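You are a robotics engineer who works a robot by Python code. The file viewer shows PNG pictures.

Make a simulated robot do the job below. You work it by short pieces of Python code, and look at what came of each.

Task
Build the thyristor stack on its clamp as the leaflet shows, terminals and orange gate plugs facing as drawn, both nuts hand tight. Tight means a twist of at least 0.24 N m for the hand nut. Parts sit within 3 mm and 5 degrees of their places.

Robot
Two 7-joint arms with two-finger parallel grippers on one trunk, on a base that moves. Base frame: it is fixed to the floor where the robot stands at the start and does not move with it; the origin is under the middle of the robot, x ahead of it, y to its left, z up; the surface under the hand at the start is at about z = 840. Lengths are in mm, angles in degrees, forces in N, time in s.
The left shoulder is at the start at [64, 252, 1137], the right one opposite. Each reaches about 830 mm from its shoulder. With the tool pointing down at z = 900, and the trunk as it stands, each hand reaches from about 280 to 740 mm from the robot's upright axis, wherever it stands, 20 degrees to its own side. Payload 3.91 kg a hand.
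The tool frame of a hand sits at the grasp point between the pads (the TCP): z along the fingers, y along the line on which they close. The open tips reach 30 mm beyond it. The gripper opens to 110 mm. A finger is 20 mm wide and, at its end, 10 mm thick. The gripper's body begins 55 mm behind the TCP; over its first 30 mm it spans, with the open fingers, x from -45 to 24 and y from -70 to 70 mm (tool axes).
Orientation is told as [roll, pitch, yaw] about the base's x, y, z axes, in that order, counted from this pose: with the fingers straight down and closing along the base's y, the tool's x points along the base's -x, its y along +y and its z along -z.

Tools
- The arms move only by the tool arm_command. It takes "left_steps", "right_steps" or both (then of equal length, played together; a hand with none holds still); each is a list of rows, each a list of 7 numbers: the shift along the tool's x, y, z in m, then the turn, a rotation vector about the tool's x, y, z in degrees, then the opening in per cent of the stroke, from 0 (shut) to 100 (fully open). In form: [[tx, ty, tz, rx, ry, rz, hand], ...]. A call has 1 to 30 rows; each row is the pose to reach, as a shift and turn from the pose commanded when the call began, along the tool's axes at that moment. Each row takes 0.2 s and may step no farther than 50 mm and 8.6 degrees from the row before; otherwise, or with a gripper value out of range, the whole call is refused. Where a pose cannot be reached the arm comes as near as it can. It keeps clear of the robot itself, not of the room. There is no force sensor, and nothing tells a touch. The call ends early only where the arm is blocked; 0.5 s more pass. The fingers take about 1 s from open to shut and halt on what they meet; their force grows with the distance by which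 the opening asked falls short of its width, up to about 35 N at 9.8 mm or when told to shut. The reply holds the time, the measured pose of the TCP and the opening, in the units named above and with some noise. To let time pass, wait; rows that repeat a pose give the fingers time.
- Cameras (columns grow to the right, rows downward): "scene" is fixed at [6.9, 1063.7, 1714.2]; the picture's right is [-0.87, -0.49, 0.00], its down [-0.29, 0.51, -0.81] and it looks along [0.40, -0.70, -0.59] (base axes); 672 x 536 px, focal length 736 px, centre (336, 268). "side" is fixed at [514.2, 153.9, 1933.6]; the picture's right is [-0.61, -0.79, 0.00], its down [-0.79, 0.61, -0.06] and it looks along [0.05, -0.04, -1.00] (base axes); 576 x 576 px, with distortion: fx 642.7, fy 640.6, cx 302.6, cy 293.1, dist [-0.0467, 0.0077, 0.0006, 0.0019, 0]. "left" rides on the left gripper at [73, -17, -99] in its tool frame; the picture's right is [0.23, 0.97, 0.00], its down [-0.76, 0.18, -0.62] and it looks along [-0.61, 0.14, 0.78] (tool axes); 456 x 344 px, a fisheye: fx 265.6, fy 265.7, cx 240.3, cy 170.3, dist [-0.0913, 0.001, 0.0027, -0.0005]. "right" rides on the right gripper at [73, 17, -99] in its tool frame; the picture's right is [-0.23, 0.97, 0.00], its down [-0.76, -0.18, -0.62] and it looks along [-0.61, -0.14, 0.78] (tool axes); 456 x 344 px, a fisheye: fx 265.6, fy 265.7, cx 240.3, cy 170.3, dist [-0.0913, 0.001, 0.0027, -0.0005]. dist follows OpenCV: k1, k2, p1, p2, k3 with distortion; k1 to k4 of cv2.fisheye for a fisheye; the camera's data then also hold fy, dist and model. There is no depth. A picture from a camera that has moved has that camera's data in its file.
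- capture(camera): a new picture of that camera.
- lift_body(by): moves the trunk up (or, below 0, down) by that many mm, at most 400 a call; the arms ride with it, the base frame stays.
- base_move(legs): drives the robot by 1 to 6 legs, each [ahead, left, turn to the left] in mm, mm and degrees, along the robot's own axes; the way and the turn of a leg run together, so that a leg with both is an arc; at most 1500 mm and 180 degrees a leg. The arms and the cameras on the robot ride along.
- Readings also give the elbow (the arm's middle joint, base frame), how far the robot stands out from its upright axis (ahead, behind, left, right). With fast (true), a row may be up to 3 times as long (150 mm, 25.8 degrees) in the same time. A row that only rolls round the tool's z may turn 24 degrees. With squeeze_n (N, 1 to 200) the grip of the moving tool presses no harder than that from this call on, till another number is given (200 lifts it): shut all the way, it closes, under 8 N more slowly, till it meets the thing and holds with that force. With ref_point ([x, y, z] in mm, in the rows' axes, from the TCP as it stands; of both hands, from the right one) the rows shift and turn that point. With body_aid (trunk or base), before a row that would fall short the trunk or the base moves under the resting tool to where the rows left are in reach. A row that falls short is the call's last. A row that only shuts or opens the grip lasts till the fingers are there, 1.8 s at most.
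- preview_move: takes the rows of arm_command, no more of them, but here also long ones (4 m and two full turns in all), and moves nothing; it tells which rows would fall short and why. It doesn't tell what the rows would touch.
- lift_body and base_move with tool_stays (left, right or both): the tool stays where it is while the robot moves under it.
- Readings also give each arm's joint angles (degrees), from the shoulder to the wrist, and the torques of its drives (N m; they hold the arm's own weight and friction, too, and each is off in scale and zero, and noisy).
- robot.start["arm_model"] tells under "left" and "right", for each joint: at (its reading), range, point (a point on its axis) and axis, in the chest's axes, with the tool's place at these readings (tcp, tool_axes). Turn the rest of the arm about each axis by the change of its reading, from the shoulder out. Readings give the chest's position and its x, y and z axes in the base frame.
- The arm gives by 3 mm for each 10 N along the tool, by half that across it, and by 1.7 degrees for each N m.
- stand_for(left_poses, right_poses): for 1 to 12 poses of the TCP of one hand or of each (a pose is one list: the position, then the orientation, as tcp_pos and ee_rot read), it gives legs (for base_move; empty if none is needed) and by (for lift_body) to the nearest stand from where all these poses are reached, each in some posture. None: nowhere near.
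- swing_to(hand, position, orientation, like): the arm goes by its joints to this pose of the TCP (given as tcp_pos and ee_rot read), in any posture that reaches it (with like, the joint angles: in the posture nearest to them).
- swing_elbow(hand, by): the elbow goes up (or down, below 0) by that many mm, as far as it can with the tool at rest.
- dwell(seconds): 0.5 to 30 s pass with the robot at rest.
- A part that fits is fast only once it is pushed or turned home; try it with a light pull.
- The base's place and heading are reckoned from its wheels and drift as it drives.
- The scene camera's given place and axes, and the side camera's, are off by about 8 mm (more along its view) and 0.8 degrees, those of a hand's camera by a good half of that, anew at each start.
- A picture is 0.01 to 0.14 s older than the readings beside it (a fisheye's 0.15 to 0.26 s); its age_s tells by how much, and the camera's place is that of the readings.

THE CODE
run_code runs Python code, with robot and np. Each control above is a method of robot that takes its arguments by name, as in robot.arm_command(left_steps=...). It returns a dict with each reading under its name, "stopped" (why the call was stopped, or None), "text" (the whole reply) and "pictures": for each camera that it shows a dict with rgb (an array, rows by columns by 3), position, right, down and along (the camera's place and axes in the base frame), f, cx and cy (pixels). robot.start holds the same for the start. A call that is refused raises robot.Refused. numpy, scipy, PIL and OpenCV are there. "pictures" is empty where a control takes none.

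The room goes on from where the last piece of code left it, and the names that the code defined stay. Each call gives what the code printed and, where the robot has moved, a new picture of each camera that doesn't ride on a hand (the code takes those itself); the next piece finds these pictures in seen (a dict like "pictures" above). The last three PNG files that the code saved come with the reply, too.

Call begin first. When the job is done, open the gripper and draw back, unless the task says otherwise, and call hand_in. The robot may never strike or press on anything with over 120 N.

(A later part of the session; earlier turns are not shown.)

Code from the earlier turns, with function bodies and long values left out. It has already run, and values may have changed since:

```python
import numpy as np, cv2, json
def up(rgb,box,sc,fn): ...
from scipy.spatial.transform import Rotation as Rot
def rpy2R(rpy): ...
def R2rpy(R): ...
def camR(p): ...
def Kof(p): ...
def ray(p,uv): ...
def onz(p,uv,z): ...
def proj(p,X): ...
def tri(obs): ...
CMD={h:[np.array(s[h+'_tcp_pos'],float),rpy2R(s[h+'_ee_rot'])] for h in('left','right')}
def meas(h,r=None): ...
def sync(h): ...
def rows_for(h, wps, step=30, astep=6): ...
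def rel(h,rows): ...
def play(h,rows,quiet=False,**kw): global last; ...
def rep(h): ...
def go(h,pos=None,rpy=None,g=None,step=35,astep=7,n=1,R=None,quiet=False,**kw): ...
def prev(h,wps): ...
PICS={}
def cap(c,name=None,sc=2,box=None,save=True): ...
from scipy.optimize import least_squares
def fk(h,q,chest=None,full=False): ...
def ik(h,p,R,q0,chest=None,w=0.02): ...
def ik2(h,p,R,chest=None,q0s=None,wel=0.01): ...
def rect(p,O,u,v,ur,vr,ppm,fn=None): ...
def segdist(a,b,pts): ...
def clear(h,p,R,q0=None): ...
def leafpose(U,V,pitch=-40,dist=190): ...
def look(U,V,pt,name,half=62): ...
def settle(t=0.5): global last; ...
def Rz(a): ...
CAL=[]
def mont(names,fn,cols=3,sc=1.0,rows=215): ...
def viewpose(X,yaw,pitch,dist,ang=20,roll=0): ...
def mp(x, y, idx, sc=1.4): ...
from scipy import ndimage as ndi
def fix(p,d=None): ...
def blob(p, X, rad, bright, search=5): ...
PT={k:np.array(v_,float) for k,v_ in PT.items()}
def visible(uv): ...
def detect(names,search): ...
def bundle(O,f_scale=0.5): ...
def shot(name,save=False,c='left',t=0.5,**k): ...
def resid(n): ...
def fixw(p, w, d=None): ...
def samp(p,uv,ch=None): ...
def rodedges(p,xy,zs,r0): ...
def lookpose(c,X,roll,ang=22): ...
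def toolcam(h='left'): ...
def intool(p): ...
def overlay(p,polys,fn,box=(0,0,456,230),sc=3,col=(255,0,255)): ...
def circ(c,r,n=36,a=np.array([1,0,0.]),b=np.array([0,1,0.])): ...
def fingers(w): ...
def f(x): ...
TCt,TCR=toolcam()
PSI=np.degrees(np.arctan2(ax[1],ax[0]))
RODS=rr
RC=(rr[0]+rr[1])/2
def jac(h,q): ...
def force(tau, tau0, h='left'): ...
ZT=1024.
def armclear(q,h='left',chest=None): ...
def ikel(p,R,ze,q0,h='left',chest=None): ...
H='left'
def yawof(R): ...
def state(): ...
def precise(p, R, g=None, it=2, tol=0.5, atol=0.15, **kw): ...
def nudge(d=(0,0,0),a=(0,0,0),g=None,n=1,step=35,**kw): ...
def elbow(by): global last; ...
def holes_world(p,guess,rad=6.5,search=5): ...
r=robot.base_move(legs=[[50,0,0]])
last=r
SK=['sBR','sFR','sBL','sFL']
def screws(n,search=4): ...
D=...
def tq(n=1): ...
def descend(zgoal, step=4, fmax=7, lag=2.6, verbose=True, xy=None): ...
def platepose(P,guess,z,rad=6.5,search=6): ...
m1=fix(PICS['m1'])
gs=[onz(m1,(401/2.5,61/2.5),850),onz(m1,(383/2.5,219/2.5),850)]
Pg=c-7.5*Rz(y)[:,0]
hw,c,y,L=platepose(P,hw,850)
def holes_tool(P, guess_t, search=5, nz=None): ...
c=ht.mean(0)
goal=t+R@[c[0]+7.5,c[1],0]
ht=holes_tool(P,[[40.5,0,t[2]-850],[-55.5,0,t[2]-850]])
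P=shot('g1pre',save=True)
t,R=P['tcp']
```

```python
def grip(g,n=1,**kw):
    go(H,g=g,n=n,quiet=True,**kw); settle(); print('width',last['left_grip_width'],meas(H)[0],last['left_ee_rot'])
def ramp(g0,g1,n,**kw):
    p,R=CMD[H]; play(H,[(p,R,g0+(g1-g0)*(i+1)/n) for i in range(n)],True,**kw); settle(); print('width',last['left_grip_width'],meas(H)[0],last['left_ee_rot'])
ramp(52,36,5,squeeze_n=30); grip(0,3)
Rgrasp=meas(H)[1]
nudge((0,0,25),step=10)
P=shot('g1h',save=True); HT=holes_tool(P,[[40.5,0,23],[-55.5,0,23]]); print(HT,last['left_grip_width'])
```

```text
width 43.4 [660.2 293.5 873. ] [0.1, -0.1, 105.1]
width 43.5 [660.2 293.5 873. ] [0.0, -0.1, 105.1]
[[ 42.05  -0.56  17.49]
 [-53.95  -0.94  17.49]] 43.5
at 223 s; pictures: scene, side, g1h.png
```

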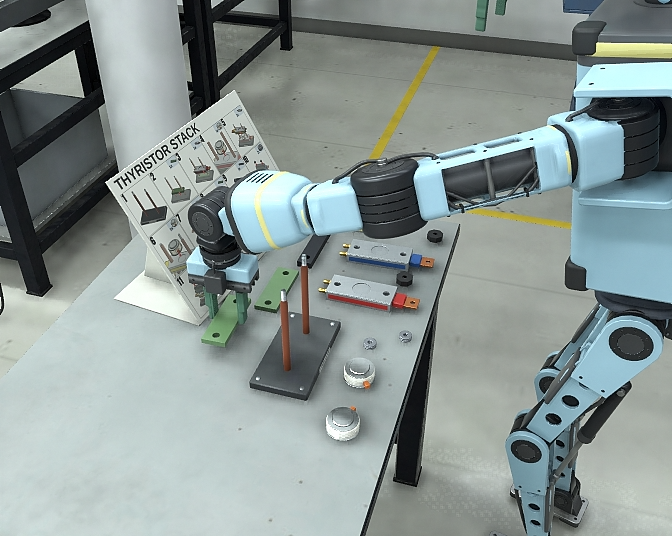

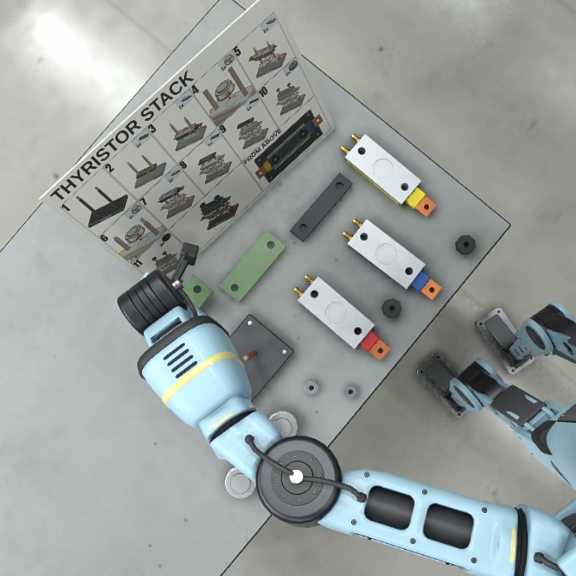

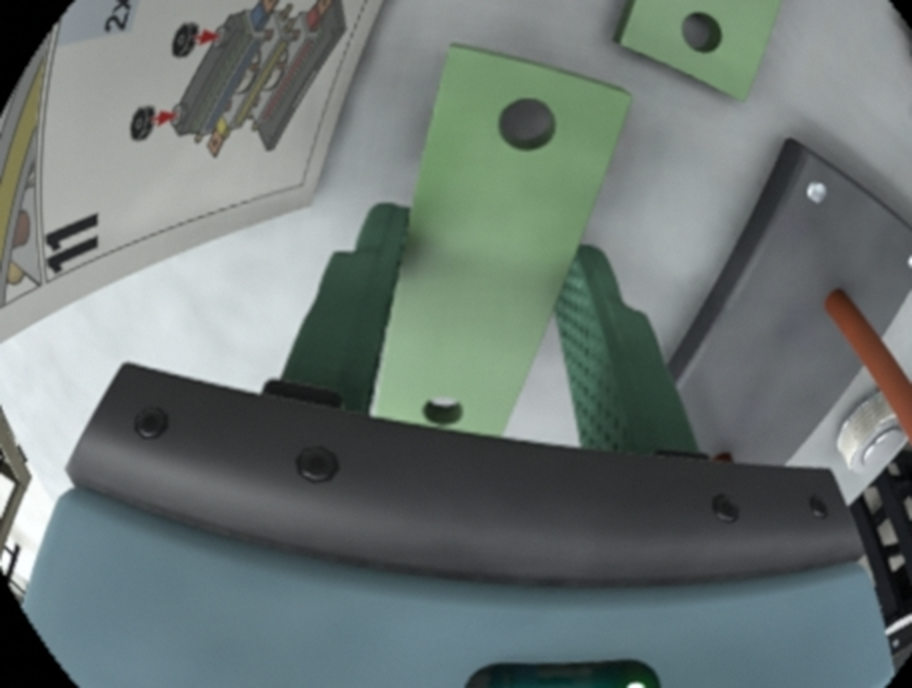

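```python
def edgefit(p,model,x0,sig,rng=(4,2.5,1.5),mask=None,minG=6):
    # model(x)-> points(N,3), outward normals(N,3); prior sigma sig
    x=np.array(x0,float); x0=x.copy(); sig=np.array(sig,float)
    im=np.asarray(p['rgb']).astype(float); co=[ndi.spline_filter(ndi.gaussian_filter(im[...,c],0.5),3) for c in range(3)]
    for r in rng:
        X,N=model(x); uv=proj(p,X); T=np.cross(N,[0,0,1.]); 
        tg=proj(p,X+0.3*T)-uv; tg/=np.linalg.norm(tg,axis=1,keepdims=True)+1e-9; n=np.c_[-tg[:,1],tg[:,0]]
        ss=np.arange(-r-1,r+1.01,0.1); Q=uv[:,None]+ss[None,:,None]*n[:,None]
        c=np.stack([ndi.map_coordinates(a,[Q[...,1],Q[...,0]],order=3,prefilter=False,mode='nearest') for a in co],-1)
        g=np.linalg.norm(np.gradient(c,0.1,axis=1),axis=2); g[:,np.abs(ss)>r]=0
        i=g.argmax(1); ok=(g.max(1)>minG)&(np.abs(ss[i])<r-0.15)&(uv[:,0]>3)&(uv[:,0]<452)&(uv[:,1]>2)&(uv[:,1]<bodyline(uv[:,0])-3)
        if mask is not None: ok&=mask(uv)
        E=uv+ss[i][:,None]*n
        def f(y): return np.r_[(((proj(p,model(y)[0])-E)*n).sum(1))[ok]/0.3,(y-x0)/sig]
        o=least_squares(f,x,loss='cauchy',f_scale=1.0); x=o.x
    res=o.fun[:ok.sum()]*0.3
    return x,dict(n=int(ok.sum()),of=len(ok),mad=round(float(np.median(np.abs(res))),2))
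def bodyline(u_): return np.interp(u_,[60,180,300,420],[180,205,226,235])
def rectmodel(L,Wd,holes=(48,-48),hr=6.5):
    pts=[];nr=[]
    for x in np.linspace(-L/2+4,L/2-3,30):
        for sg in(-1,1): pts.append([x,sg*Wd/2,0]); nr.append([0,sg,0])
    for y in np.linspace(-Wd/2+3,Wd/2-3,12):
        for sg in(-1,1): pts.append([sg*L/2,y,0]); nr.append([sg,0,0])
    for hx in holes:
        for a in np.linspace(0,2*np.pi,28,endpoint=False): pts.append([hx+hr*np.cos(a),hr*np.sin(a),0]); nr.append([np.cos(a),np.sin(a),0])
    pts=np.array(pts,float);nr=np.array(nr,float)
    def m(x):
        R=Rot.from_euler('zyx',[x[3],x[4],x[5]],degrees=True).as_matrix(); return pts@R.T+x[:3],nr@R.T
    return m
def holesof(x):
    R=Rot.from_euler('zyx',[x[3],x[4],x[5]],degrees=True).as_matrix(); return np.array([[48,0,0],[-48,0,0.]])@R.T+x[:3]
def drawrect(x,L,Wd):
    R=Rot.from_euler('zyx',[x[3],x[4],x[5]],degrees=True).as_matrix()
    return [np.array([[a*L/2,b*Wd/2,0] for a,b in[(1,1),(1,-1),(-1,-1),(-1,1),(1,1)]])@R.T+x[:3]]+[circ([hx,0,0],6.5)@R.T+x[:3] for hx in(48,-48)]
for n in('g1pre','g1h'):
    x,info=edgefit(intool(PICS[n]),rectmodel(126,44),[-7.3,0,22.9,0,0,0],[3,3,2,2,1,0.3]); print(n,x,info)
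XH=x; overlay(intool(PICS['g1h']),drawrect(x,126,44),'a.png',(150,10,350,230),5)
```

```text
g1pre [-7.41 -1.   23.27  0.54 -0.19  2.81] {'n': 112, 'of': 140, 'mad': 0.2}
g1h [-7.39  0.09 23.09  0.31  0.12 -2.32] {'n': 98, 'of': 140, 'mad': 0.23}
at 223 s; pictures: a.png
```

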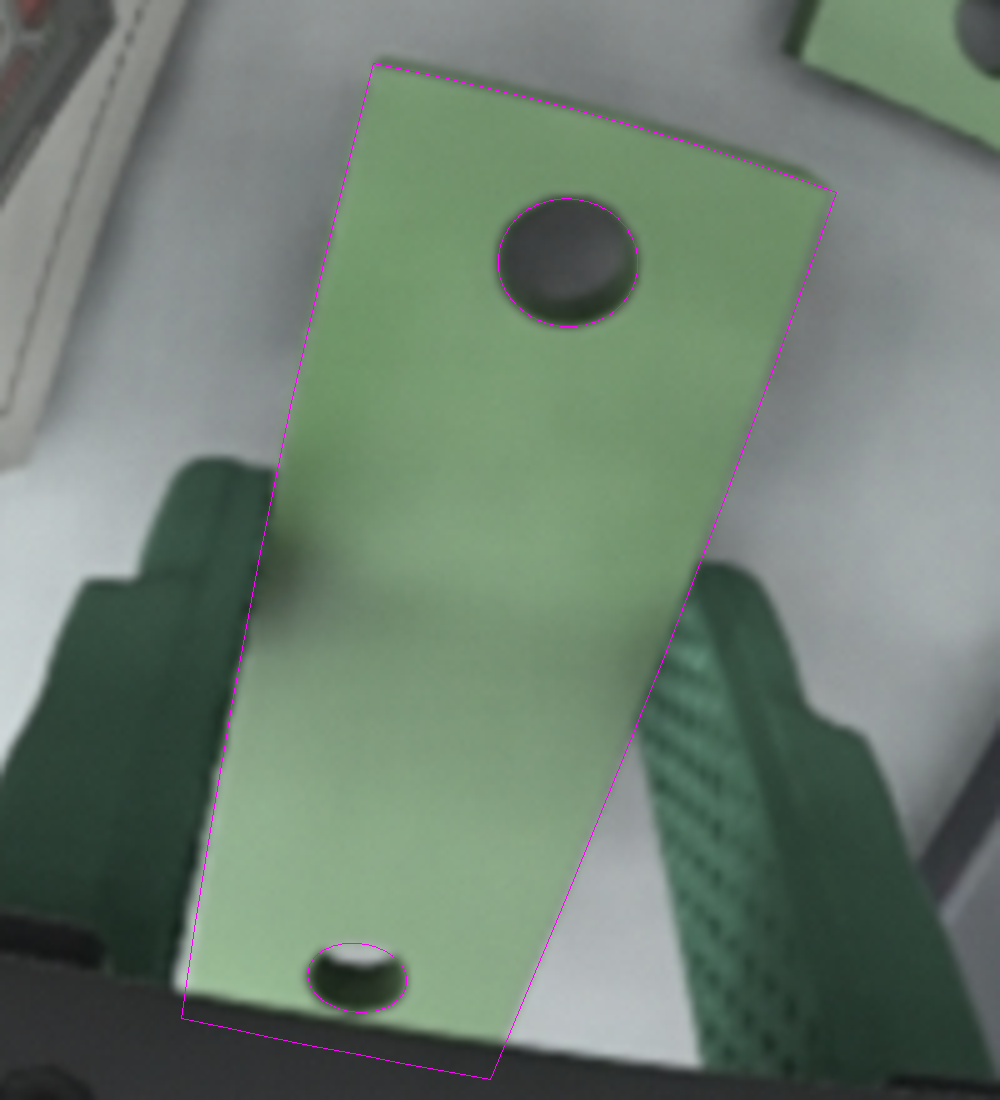

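```python
XH,info=edgefit(intool(PICS['g1h']),rectmodel(126,44),[-7.3,0,22.9,0,0,0],[3,3,2,2,0.3,0.01]); print(XH,info)
R3=[np.r_[RODS[1],ZT],np.r_[RODS[0],ZT]]  # right, left
def over(XH,z,flip=False):
    R=rpy2R([0,0,PSI+XH[3]+(180 if flip else 0)]); p=np.r_[RC,0]-R@XH[:3]; p[2]=z; return p,R
p,R=over(XH,1069); print(p,R2rpy(R),(holesof(XH)@R.T+p))
go(H,[CMD[H][0][0]-15,CMD[H][0][1],1085],step=25); go(H,p+[0,0,15],R=R,step=25); precise(p,R); state()
P=shot('al',save=True); print({k:v_-PT[k] for k,v_ in screws('al').items()})
overlay(fix(P),[circ(r,4) for r in R3]+[circ(PT[k],4) for k in SK],'a.png',(120,0,400,230),4)
```

```text
[-7.23  0.14 22.67  0.25  0.22 -0.  ] {'n': 98, 'of': 140, 'mad': 0.31}
[ 519.52  283.98 1069.  ] [  0.     0.   103.02] [[ 528.37  244.18 1046.51]
 [ 507.15  337.8  1046.14]]
left t 225.1 pos [ 643.9  294.3 1084.7] rot [0.1, -0.1, 105.1] w 43.5 err [-1.01 -0.77 -0.3 ] aerr [ 0.11 -0.03  0.31] q [107.0, 54.3, -99.5, 63.0, -84.5, 89.2, -66.9]
left t 226.7 pos [ 519.   283.7 1085.6] rot [0.0, -0.1, 102.8] w 43.5 err [-0.52 -0.28  1.6 ] aerr [ 0.1   0.02 -0.22] q [108.9, 76.6, -97.7, 99.2, -87.7, 91.3, -54.8]
at [ 518.5  282.6 1069.1] [-0.1, -0.1, 103.4] miss [-1.02 -1.38  0.1 ] w 43.5
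clr 191 elbow [222.0, 373.0, 1264.5] chest z 1255.7
{'sFR': array([-1.7 ,  0.03,  0.  ])}
at 230 s; pictures: scene, side, al.png, a.png
```

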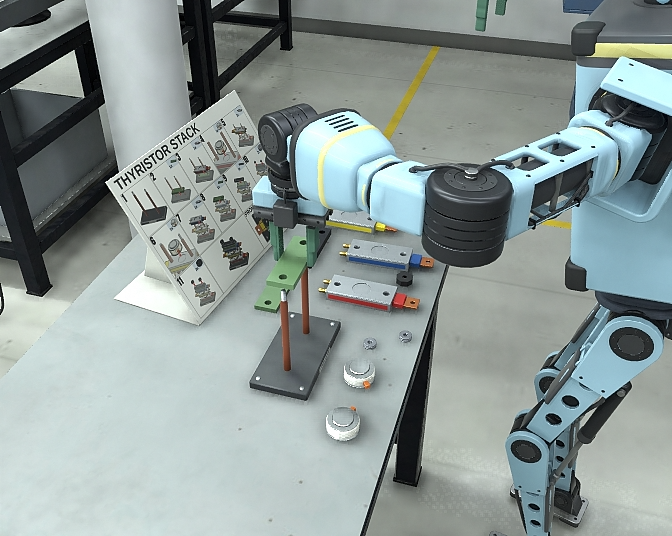

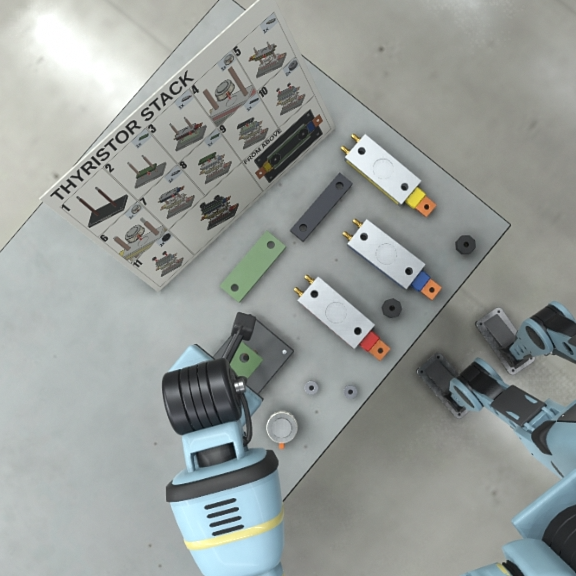

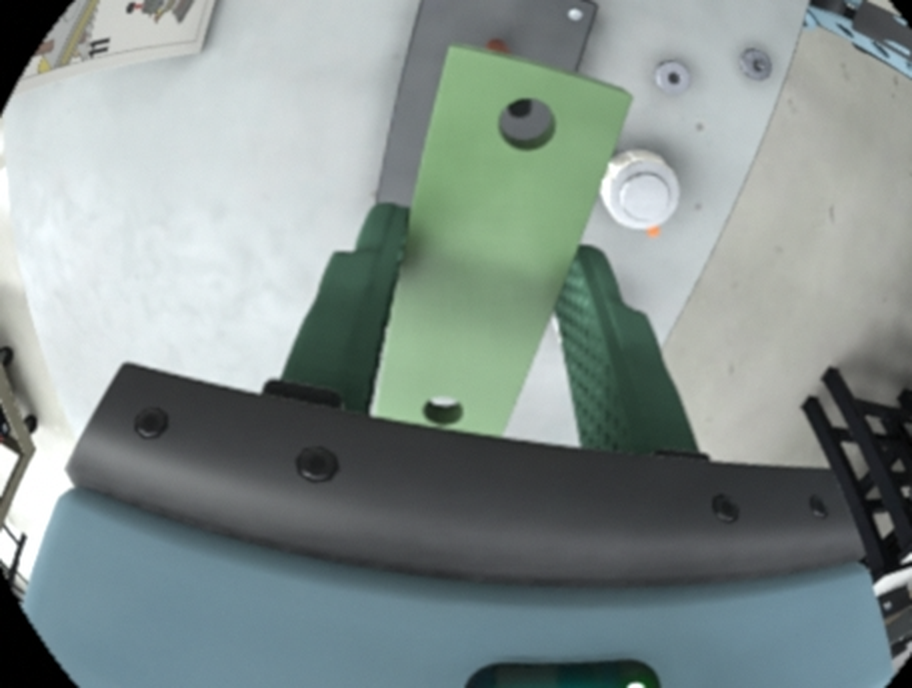

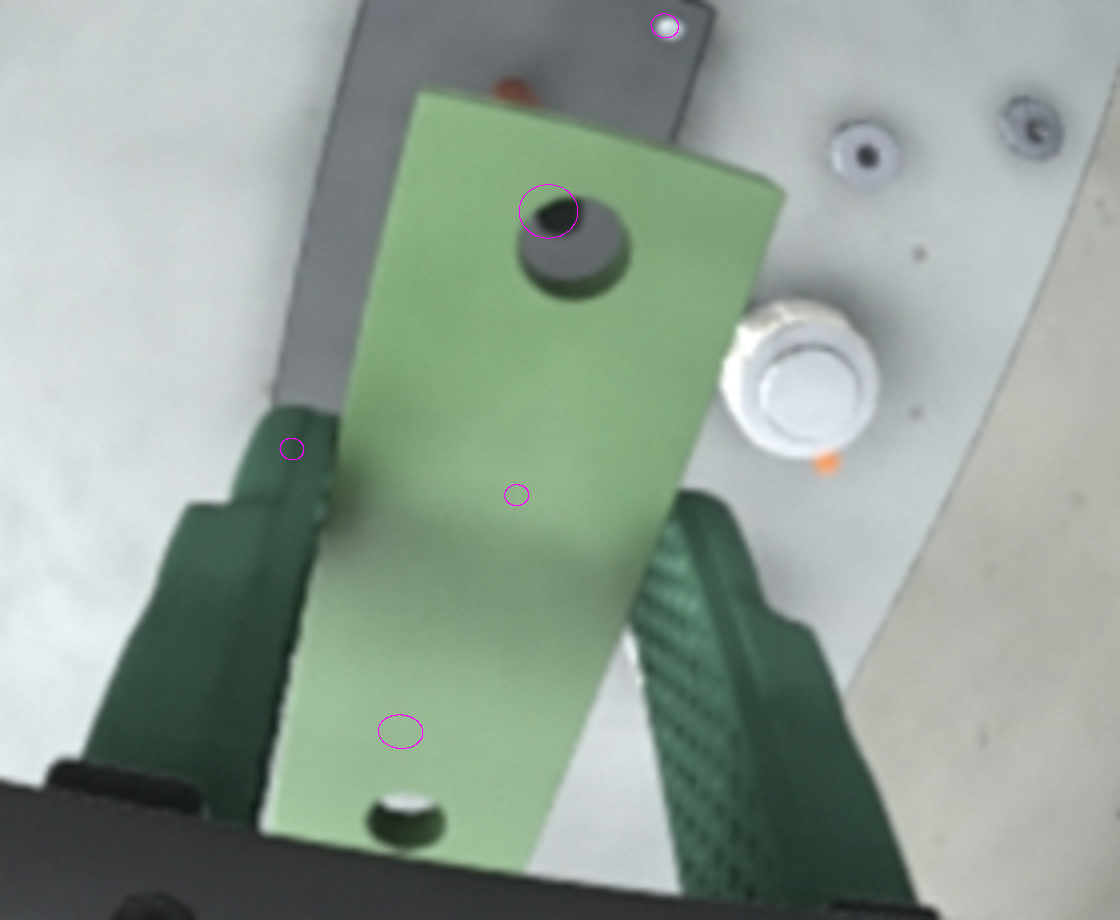

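```python
def truepose(name='al',keys=None):
    P=shot(name); sw=screws(name); t,R=P['tcp']
    if keys: sw={k:v_ for k,v_ in sw.items() if k in keys}
    if not sw: return t,R,0
    d=np.mean([v_-PT[k] for k,v_ in sw.items()],0); return t-d,R,len(sw)
def servo(p,R,tol=0.6,it=6,dz=True):
    for i in range(it):
        t,Rm,n=truepose(); e=p-t; a=np.degrees(Rot.from_matrix(R@Rm.T).as_rotvec()); print('  err',e,a,n)
        if np.hypot(*e[:2])<tol and abs(e[2])<1.5 and np.abs(a).max()<0.3: return True
        nudge(np.clip(0.7*e,-3,3),0.7*a)
    return False
p,R=over(XH,1061); nudge((0,0,-7)); print(servo(p,R))
overlay(fix(PICS['al']),[circ(r,4) for r in R3]+[circ(PT[k],4) for k in SK],'a.png',(120,0,400,230),4)
```

```text
err [-0.12 -0.89 -2.  ] [-0.12  0.07 -0.38] 1
  err [0.5  0.42 0.4 ] [ 0.19  0.05 -0.08] 1
  err [0.63 0.37 0.4 ] [ 0.19  0.05 -0.08] 1
  err [-1.34  1.84 -1.1 ] [ 0.17  0.14 -0.08] 1
  err [-0.58 -0.82  2.2 ] [-0.25 -0.26  0.02] 0
  err [ 1.39  1.19 -0.3 ] [ 0.29  0.07 -0.08] 1
False
at 241 s; pictures: scene, side, a.png
```

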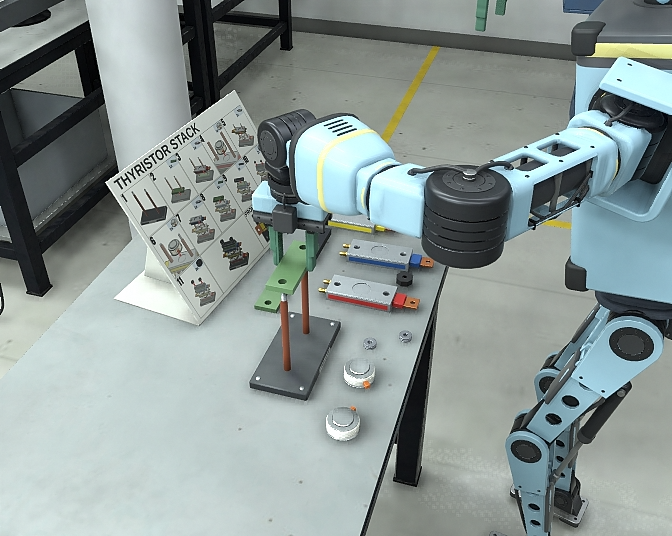

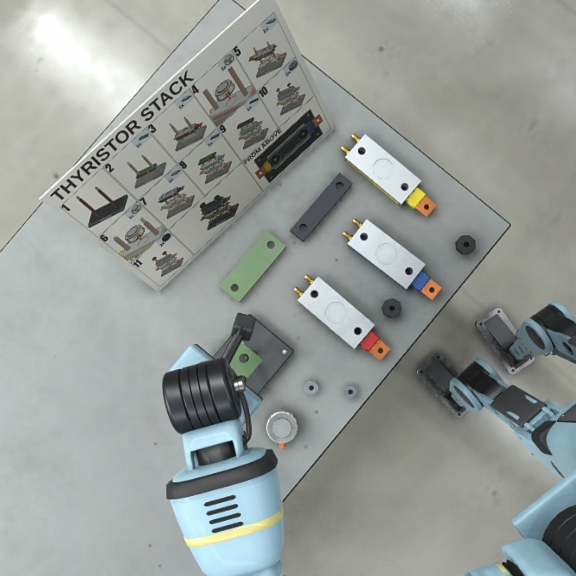

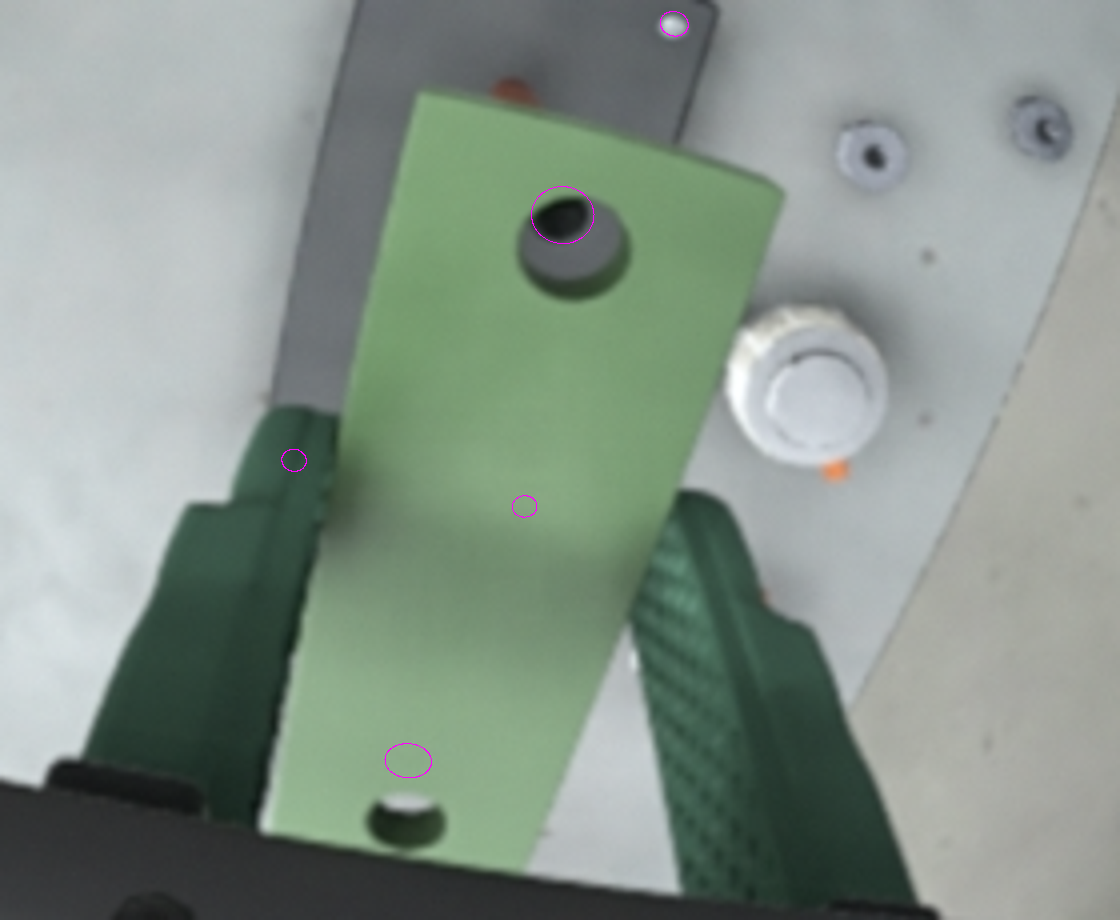

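```python
nudge((0,0,10))
for i in range(14):
    nudge((0.25,0,0)); t,Rm,n=truepose(); print(CMD[H][0],'rd',meas(H)[0]-CMD[H][0],'true',(t-CMD[H][0])[:2],n,last['left_ee_rot'],last['left_joint angles'],last['chest position'])
```

```text
[ 519.65  286.14 1071.48] rd [ 0.65 -2.74 -0.98] true [ 1.01 -2.23] 1 [0.1, -0.2, 103.1] [110.0, 76.4, -101.1, 98.8, -87.8, 89.1, -54.8] [100.9, -196.9, 1255.7]
[ 519.9   286.14 1071.48] rd [ 0.4  -2.74 -0.98] true [ 0.76 -2.25] 1 [0.1, -0.2, 103.1] [110.0, 76.4, -101.1, 98.8, -87.8, 89.1, -54.8] [100.9, -196.9, 1255.7]
[ 520.15  286.14 1071.48] rd [ 0.15 -2.74 -0.98] true [ 0.49 -2.27] 1 [0.1, -0.2, 103.1] [110.0, 76.4, -101.1, 98.8, -87.8, 89.1, -54.8] [100.9, -196.9, 1255.7]
[ 520.4   286.14 1071.48] rd [ 0.8  -1.54  0.32] true [ 0.8  -1.54] 0 [0.1, -0.2, 103.1] [110.0, 76.3, -101.1, 98.6, -87.8, 89.1, -55.0] [100.9, -196.9, 1255.7]
[ 520.65  286.14 1071.48] rd [ 0.55 -1.74 -0.58] true [ 0.16 -3.1 ] 1 [0.1, -0.2, 103.1] [109.9, 76.1, -101.1, 98.5, -87.8, 89.1, -54.9] [100.9, -196.9, 1255.7]
[ 520.9   286.14 1071.48] rd [ 0.3  -1.74 -0.58] true [-0.16 -3.17] 1 [0.1, -0.2, 103.1] [109.9, 76.1, -101.1, 98.5, -87.8, 89.1, -54.9] [100.9, -196.9, 1255.7]
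[ 521.15  286.14 1071.48] rd [ 0.05 -1.74 -0.58] true [-0.41 -3.12] 1 [0.1, -0.2, 103.1] [109.9, 76.1, -101.1, 98.5, -87.8, 89.1, -54.9] [100.9, -196.9, 1255.7]
[ 521.4   286.14 1071.48] rd [ 0.4  -0.54  0.12] true [ 0.4  -0.54] 0 [0.1, -0.2, 103.1] [109.9, 76.1, -101.0, 98.3, -87.8, 89.1, -55.2] [100.9, -196.9, 1255.7]
[ 521.65  286.14 1071.48] rd [ 0.35 -2.04  0.22] true [-0.19 -2.97] 1 [0.1, -0.2, 103.1] [109.9, 76.0, -101.0, 98.3, -87.8, 89.1, -55.1] [100.9, -196.9, 1255.7]
[ 521.9   286.14 1071.48] rd [ 0.1  -2.04  0.22] true [-0.42 -2.97] 1 [0.1, -0.2, 103.1] [109.9, 76.0, -101.0, 98.3, -87.8, 89.1, -55.1] [100.9, -196.9, 1255.7]
[ 522.15  286.14 1071.48] rd [-0.15 -2.04  0.22] true [-0.65 -2.98] 1 [0.1, -0.2, 103.1] [109.9, 76.0, -101.0, 98.3, -87.8, 89.1, -55.1] [100.9, -196.9, 1255.7]
[ 522.4   286.14 1071.48] rd [-0.4  -2.04  0.22] true [-0.93 -2.99] 1 [0.1, -0.2, 103.1] [109.9, 76.0, -101.0, 98.3, -87.8, 89.1, -55.1] [100.9, -196.9, 1255.7]
[ 522.65  286.14 1071.48] rd [-0.65 -2.04  0.22] true [-1.24 -3.07] 1 [0.1, -0.2, 103.1] [109.9, 76.0, -101.0, 98.3, -87.8, 89.1, -55.1] [100.9, -196.9, 1255.7]
[ 522.9   286.14 1071.48] rd [-0.9  -2.04  0.22] true [-1.38 -2.97] 1 [0.1, -0.2, 103.1] [109.9, 76.0, -101.0, 98.3, -87.8, 89.1, -55.1] [100.9, -196.9, 1255.7]
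at 261 s; pictures: scene, side
```

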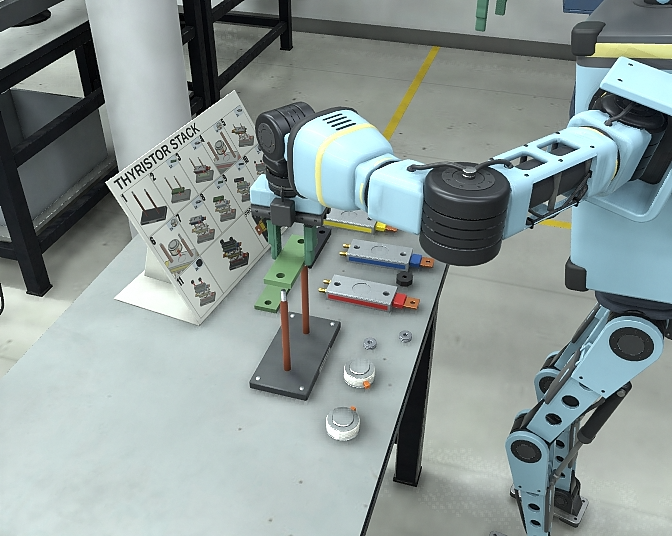

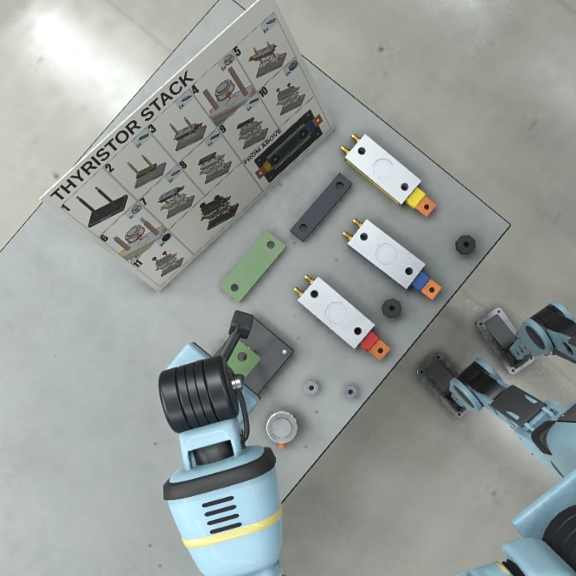

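```python
def screws(n,search=3):
    p=fix(PICS[n]); out={}
    for k in SK:
        uv=proj(p,PT[k])
        if not (6<uv[0]<450 and 3<uv[1]<200): continue
        b=blob(p,PT[k],4.0,True,search)
        if b is not None and 2.8<b[1]<5.2 and b[2]<0.25 and b[3]>30: out[k]=onz(p,b[0],PT[k][2])
    return out
def stepdown(p,R,zs,gain=0.6,fmax=6,keys=None,tau0=None,lim=1.5):
    # go down through the heights zs (by readings), steering x,y and the angles toward p,R; stop on contact
    tau0=tq() if tau0 is None else tau0
    t,Rm,n=truepose(keys=keys); e0=None
    for z in zs:
        e=p-t; a=np.degrees(Rot.from_matrix(R@Rm.T).as_rotvec()); a[np.abs(a)<0.15]=0
        dz=np.clip(z-t[2],-max(abs(np.diff(zs)).max() if len(zs)>1 else 4,2)-1,-0.5)
        r=nudge(np.r_[np.clip(gain*e[:2],-lim,lim),dz],0.5*a,n=2); F=force(tq(),tau0); t,Rm,n=truepose(keys=keys)
        print('  z',round(t[2],1),'off',(t-p)[:2],n,'lag',round(t[2]-CMD[H][0][2],1),'rot',last['left_ee_rot'],'F',F[:3].round(1),F[3:].round(2))
        if r['stopped'] or F[2]>fmax: print('CONTACT'); return True
    return False
p,R=over(XH,1061); go(H,[520.3,286.0,1078],quiet=True); nudge((0,0,-5))
stepdown(p,R,[1069,1065,1062,1059])
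overlay(fix(PICS['al']),[circ(r,4) for r in R3]+[circ(PT[k],4) for k in SK],'a.png',(120,0,400,230),4)
```

```text
z 1067.5 off [ 2.64 -0.18] 1 lag -0.5 rot [0.1, -0.2, 103.1] F [ 0.8 -0.5  0. ] [ 0.11  0.15 -0.04]
  z 1065.4 off [1.12 1.76] 1 lag -0.1 rot [0.1, -0.2, 103.1] F [ 0.  -0.2  0.7] [ 0.04  0.02 -0.02]
  z 1060.8 off [ 0.12 -1.76] 1 lag -1.3 rot [-0.1, 0.3, 103.1] F [ 0.6 -0.3  0.4] [ 0.1   0.11 -0.01]
  z 1060.8 off [-2.61  0.97] 1 lag 0.5 rot [0.1, -0.1, 103.1] F [ 0.2 -0.3 -0. ] [ 0.05  0.02 -0.03]
at 270 s; pictures: scene, side, a.png
```

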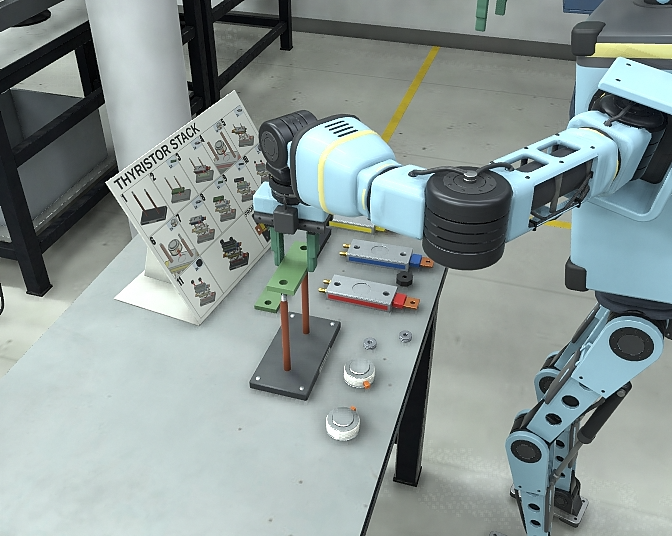

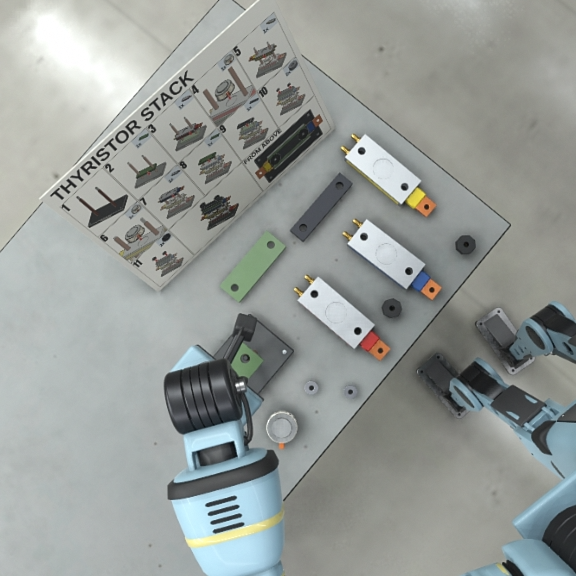

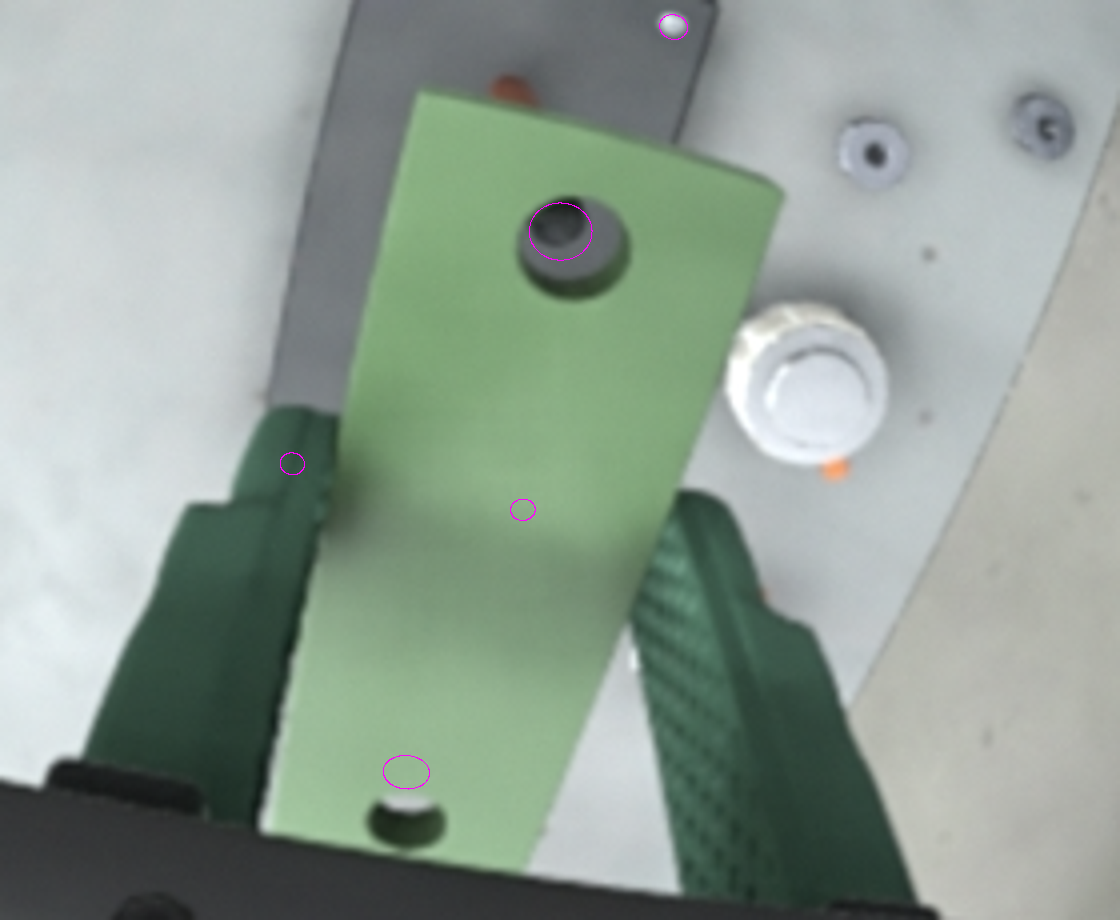

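```python
P=PICS['al']; print(P['tcp'][0],R2rpy(P['tcp'][1]),CMD[H][0],R2rpy(CMD[H][1]),p)
f_=fix(P); t,Rm=P['tcp']
print('cam in tool from picture',Rm.T@(f_['position']-t),TCt, np.degrees(Rot.from_matrix((Rm.T@camR(f_))@TCR.T).as_rotvec()))
print('rod in tool',(np.array(R3)-t)@Rm,holesof(XH)); print(screws('al'),PT['sFR'])
for i in range(3):
    P=shot('tmp'); f_=fix(P); t,Rm=P['tcp']; print(t,Rm.T@(f_['position']-t),screws('tmp'))
hs=holesof(XH)
overlay(intool(P),[circ(hs[0],6.5),circ(hs[0]+[0,0,10],6.5),circ(hs[0]+[0,0,14],4),circ((R3[0]-t)@Rm,4)],'a.png',(235,35,290,90),16)
```

```text
[ 517.8  284.2 1060.8] [  0.1  -0.1 103.1] [ 517.94  285.99 1060.3 ] [ -0.05  -0.09 102.92] [ 519.52  283.98 1061.  ]
cam in tool from picture [ 70.46 -19.57 -95.33] [ 68.81 -18.58 -96.63] [ 0.08 -0.05  0.07]
rod in tool [[ 41.27  -1.29  36.73]
 [-54.39  -1.82  36.89]] [[ 40.77   0.35  22.49]
 [-55.23  -0.08  22.86]]
{'sFR': array([500.58, 201.43, 856.36])} [499.69 202.18 856.36]
[ 517.8  284.2 1060.8] [ 70.36 -19.59 -95.33] {'sFR': array([500.68, 201.53, 856.36])}
[ 517.7  284.2 1060.8] [ 70.39 -19.69 -95.23] {'sFR': array([500.7 , 201.52, 856.36])}
[ 517.7  284.2 1060.8] [ 70.39 -19.69 -95.23] {'sFR': array([500.7 , 201.49, 856.36])}
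at 272 s; pictures: scene, side, a.png
```

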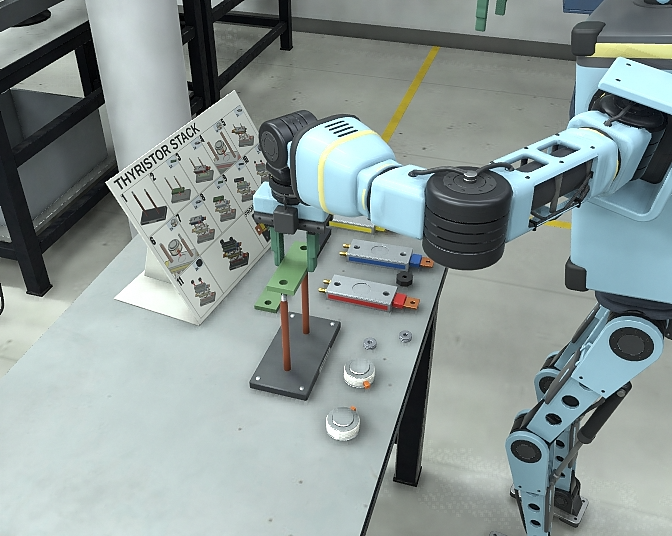

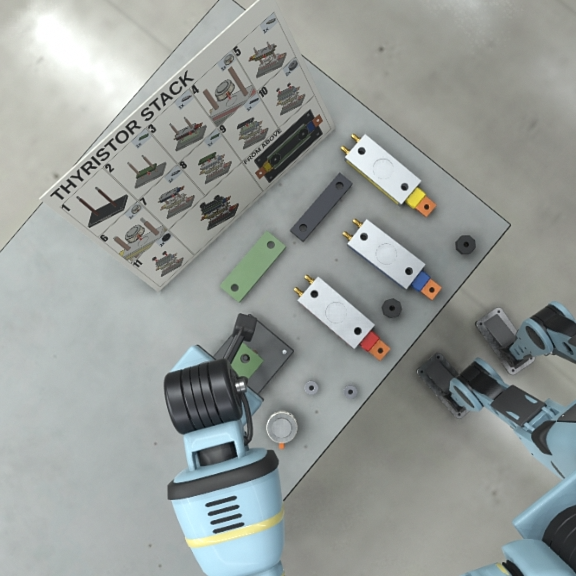

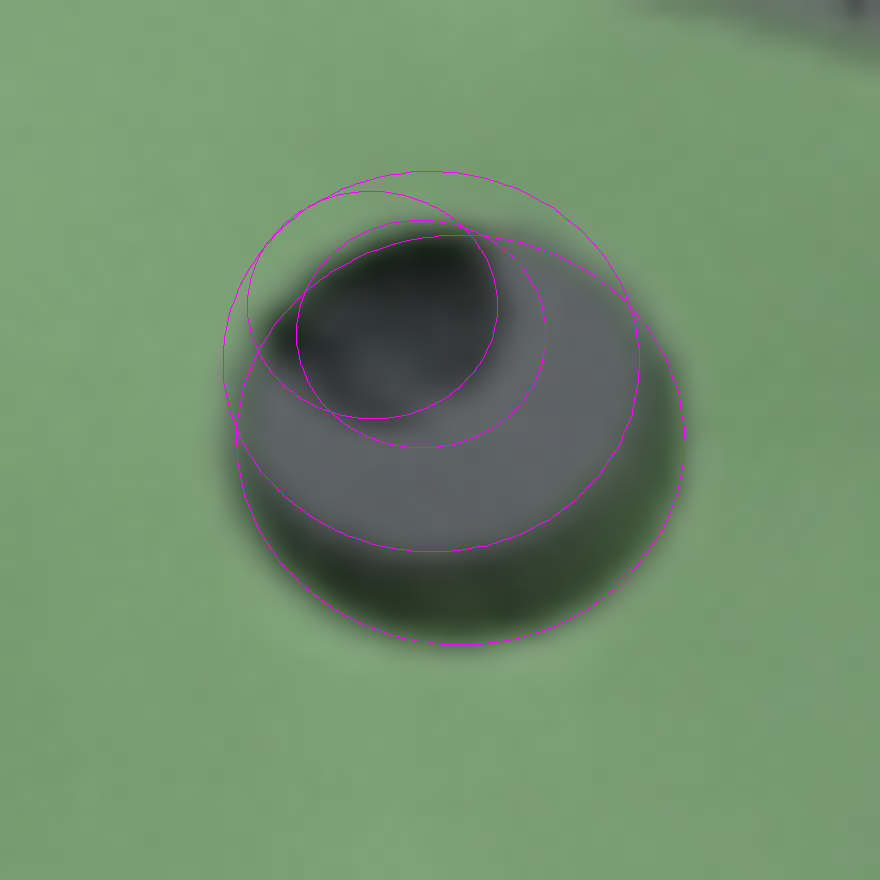

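```python
E=[]
for n,P in PICS.items():
    if P['cam']=='left' and 'q' in P or n in CAL:
        f_=fix(P); t,Rm=P['tcp']; Rc=camR(f_)@TCR.T
        E.append(np.r_[f_['position']-Rc@TCt-t,np.degrees(Rot.from_matrix(Rc@Rm.T).as_rotvec())])
E=np.array(E); print(len(E),E.mean(0),E.std(0))
def toolpose(P):
    f_=fix(P); Rc=camR(f_)@TCR.T; return f_['position']-Rc@TCt,Rc
def withpose(P,t,R):
    q=dict(P); q['position']=t+R@TCt; q['right'],q['down'],q['along']=(R@TCR).T; q['cam']='fixed'; return q
def avgcam(P):
    tc,Rc=toolpose(P); return withpose(P,(tc+P['tcp'][0])/2,Rc)
def screws(n,search=3):
    p=avgcam(PICS[n]); out={}
    for k in SK:
        uv=proj(p,PT[k])
        if not (6<uv[0]<450 and 3<uv[1]<200): continue
        b=blob(p,PT[k],4.0,True,search)
        if b is not None and 2.8<b[1]<5.2 and b[2]<0.25 and b[3]>30: out[k]=onz(p,b[0],PT[k][2])
    return out
def truepose(name='al',keys=None,new=True):
    P=shot(name) if new else PICS[name]; sw=screws(name); tc,R=toolpose(P); t=(tc+P['tcp'][0])/2
    if keys: sw={k:v_ for k,v_ in sw.items() if k in keys}
    if not sw: return t,R,0
    d=np.mean([v_-PT[k] for k,v_ in sw.items()],0); return t-d,R,len(sw)
for n in [f'bb{i}' for i in range(6)]+['m0','m1','m2','m3','m4','al']:
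    t,Rm,k=truepose(n,new=False); print(n,k,'true-cmd',t-PICS[n]['cmd'][0],'true-read',t-PICS[n]['tcp'][0],'true-camread',t-toolpose(PICS[n])[0])
```

```text
47 [ 0.03 -0.59 -0.04 -0.   -0.02 -0.01] [0.97 0.88 0.9  0.08 0.08 0.1 ]
bb0 4 true-cmd [-0.43  0.85 -1.21] true-read [ 0.07 -0.55 -0.41] true-camread [ 0.37 -0.1   0.41]
bb1 4 true-cmd [ 0.41 -0.03 -1.92] true-read [ 1.01 -0.23 -0.32] true-camread [-0.74  0.58  0.32]
bb2 4 true-cmd [ 0.36 -0.31 -2.27] true-read [-0.84  0.39 -0.27] true-camread [-0.9   0.6   0.27]
bb3 4 true-cmd [ 1.07  1.22 -2.1 ] true-read [-2.13 -0.28 -0.3 ] true-camread [ 0.44 -1.68  0.3 ]
bb4 4 true-cmd [ 1.02  0.21 -2.49] true-read [0.22 1.11 0.11] true-camread [-0.06  0.94 -0.11]
bb5 4 true-cmd [ 0.92  0.66 -0.77] true-read [-0.38 -0.34  0.13] true-camread [ 0.32  0.34 -0.13]
m0 4 true-cmd [ 0.32 -2.99 -0.14] true-read [ 0.02 -1.39 -0.54] true-camread [-0.5  -0.59  0.54]
m1 4 true-cmd [ 0.03 -3.14 -0.89] true-read [-0.37 -0.04  0.11] true-camread [ 0.83 -0.9  -0.11]
m2 3 true-cmd [ 0.84  0.03 -0.62] true-read [ 0.54 -0.97 -0.22] true-camread [0.7  0.13 0.22]
m3 4 true-cmd [ 1.23 -2.54 -0.83] true-read [ 0.73 -1.44  0.87] true-camread [-0.55 -0.18 -0.87]
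m4 4 true-cmd [ 1.53 -1.87 -0.2 ] true-read [ 1.43 -1.77 -0.3 ] true-camread [0.96 0.17 0.3 ]
al 1 true-cmd [ 0.6  -2.22 -0.14] true-read [ 0.74 -0.44 -0.64] true-camread [-0.78  0.79  0.64]
at 272 s; pictures: none, as the robot has not moved
```

```python
nudge((1.2,0,0))
hit=stepdown(p,R,[1058,1055,1052,1048,1044,1040],gain=0.4)
P=PICS['al']; t,Rm,_=truepose(new=False)
overlay(intool(P),drawrect(XH,126,44)+[circ((r-t)@Rm,4) for r in R3],'a.png',(150,10,350,230),5)
```

```text
z 1058.4 off [-0.08 -0.08] 1 lag 0.4 rot [0.1, -0.1, 103.1] F [ 0.  -0.2  0.1] [0.04 0.03 0.01]
  z 1053.6 off [-0.54 -0.34] 1 lag -1.0 rot [0.1, -0.1, 103.1] F [ 1.6 -0.4 -0.2] [0.07 0.27 0.  ]
  z 1053.6 off [ 0.46 -1.22] 1 lag 0.6 rot [0.1, -0.1, 103.1] F [ 1.  -0.1  0.3] [0.02 0.16 0.01]
  z 1047.2 off [-0.13  0.54] 1 lag -0.8 rot [-0.1, 0.3, 103.1] F [ 1.4 -0.6  0.1] [0.11 0.26 0.01]
  z 1044.1 off [ 0.38 -0.12] 1 lag -0.7 rot [-0.2, 0.3, 103.1] F [ 2.6 -0.7  0.1] [ 0.12  0.48 -0.  ]
  z 1040.4 off [-0.07 -0.36] 1 lag -0.4 rot [0.0, -0.2, 103.2] F [ 1.6  0.1 -0.4] [-0.02  0.28 -0.01]
at 283 s; pictures: scene, side, a.png
```

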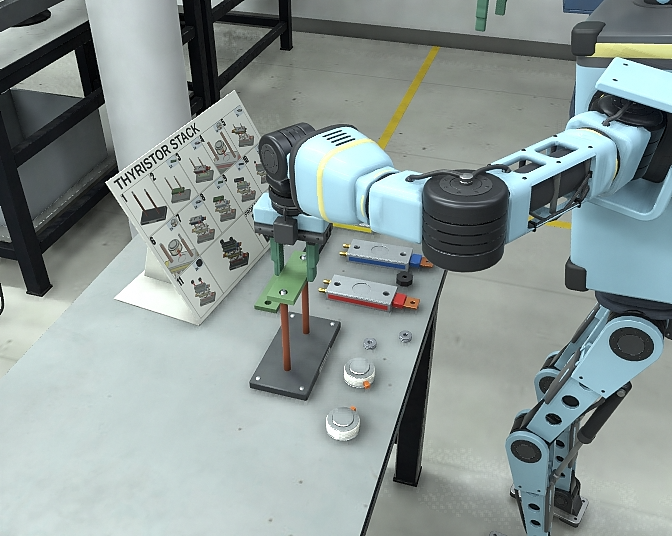

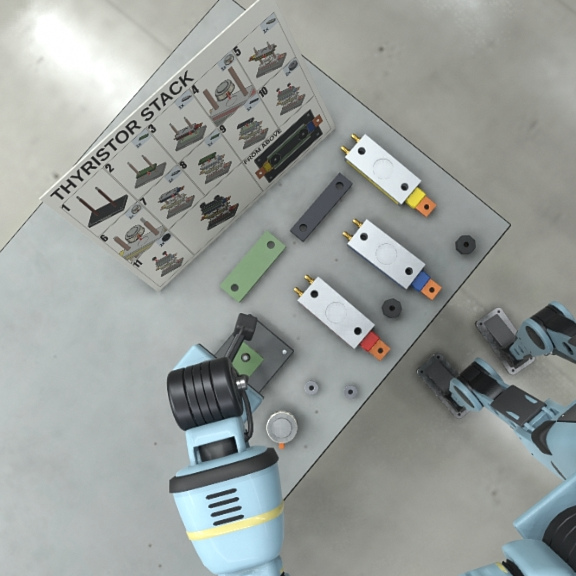

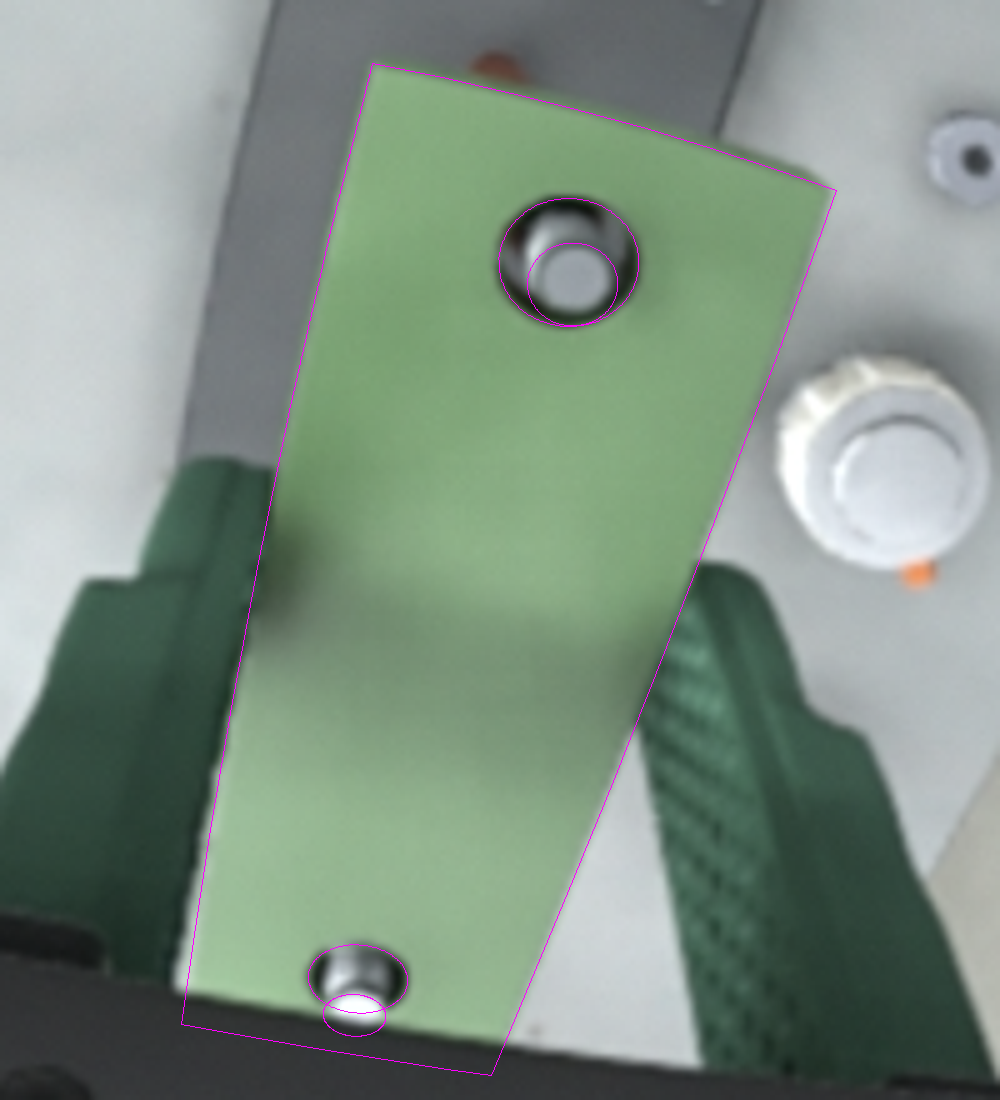

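```python
hit=stepdown(p,R,[1037,1034,1031,1028,1024],gain=0.4)
if not hit: hit=stepdown(p,R,[1016,1008,1000,992,984,976,970],gain=0.4)
P=PICS['al']; t,Rm,_=truepose(new=False); state()
overlay(intool(P),drawrect(XH,126,44)+[circ((r-t)@Rm,4) for r in R3],'a.png',(100,0,400,300),3)
up(cap('scene')['rgb'],(220,200,380,410),5,'b.png')
```

```text
z 1037.9 off [-0.64 -0.72] 1 lag 0.6 rot [0.0, -0.2, 103.2] F [ 0.8 -0.5  0.3] [0.11 0.15 0.01]
  z 1033.2 off [ 0.38 -0.15] 1 lag -0.2 rot [0.0, -0.2, 103.2] F [0.2 0.1 0.3] [-0.01  0.05  0.  ]
  z 1031.0 off [ 0.02 -0.27] 1 lag -0.2 rot [0.0, 0.3, 103.1] F [0.5 0.3 0. ] [-0.05  0.04  0.01]
  z 1028.5 off [0.08 0.1 ] 1 lag 0.2 rot [0.0, 0.3, 103.1] F [1.6 0.4 0. ] [-0.06  0.26  0.01]
  z 1023.2 off [-0.13  0.22] 1 lag -0.6 rot [0.1, -0.3, 103.0] F [ 1.2 -0.6  1.4] [0.12 0.3  0.03]
  z 1016.4 off [0.12 0.11] 1 lag -0.2 rot [0.1, -0.2, 103.0] F [-0.3  0.  -0. ] [ 0.01 -0.08  0.02]
  z 1007.5 off [0.08 0.07] 1 lag -0.6 rot [0.1, -0.2, 103.0] F [ 0.9 -0.  -0. ] [-0.    0.14  0.03]
  z 999.6 off [-0.67 -0.35] 1 lag -1.0 rot [0.1, -0.2, 103.0] F [1.5 0.3 0.1] [-0.03  0.24  0.02]
  z 993.4 off [-0.63 -0.03] 1 lag 0.4 rot [0.0, 0.3, 103.1] F [ 0.9 -0.3  0.3] [0.06 0.15 0.03]
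  z 983.6 off [0.81 0.35] 1 lag -0.5 rot [0.1, -0.1, 103.1] F [ 0.7  0.1 -0.2] [-0.02  0.22  0.01]
  z 976.9 off [0.72 0.31] 1 lag 0.4 rot [0.1, -0.1, 103.1] F [ 0.7 -0.   0.3] [ 0.02  0.16 -0.01]
  z 968.8 off [-0.77  0.64] 1 lag -0.8 rot [0.1, -0.1, 103.1] F [0.7 0.2 0.4] [-0.05  0.11  0.  ]
clr 93 elbow [233.2, 368.0, 1245.0] chest z 1255.0
at 305 s; pictures: scene, side, a.png, b.png
```

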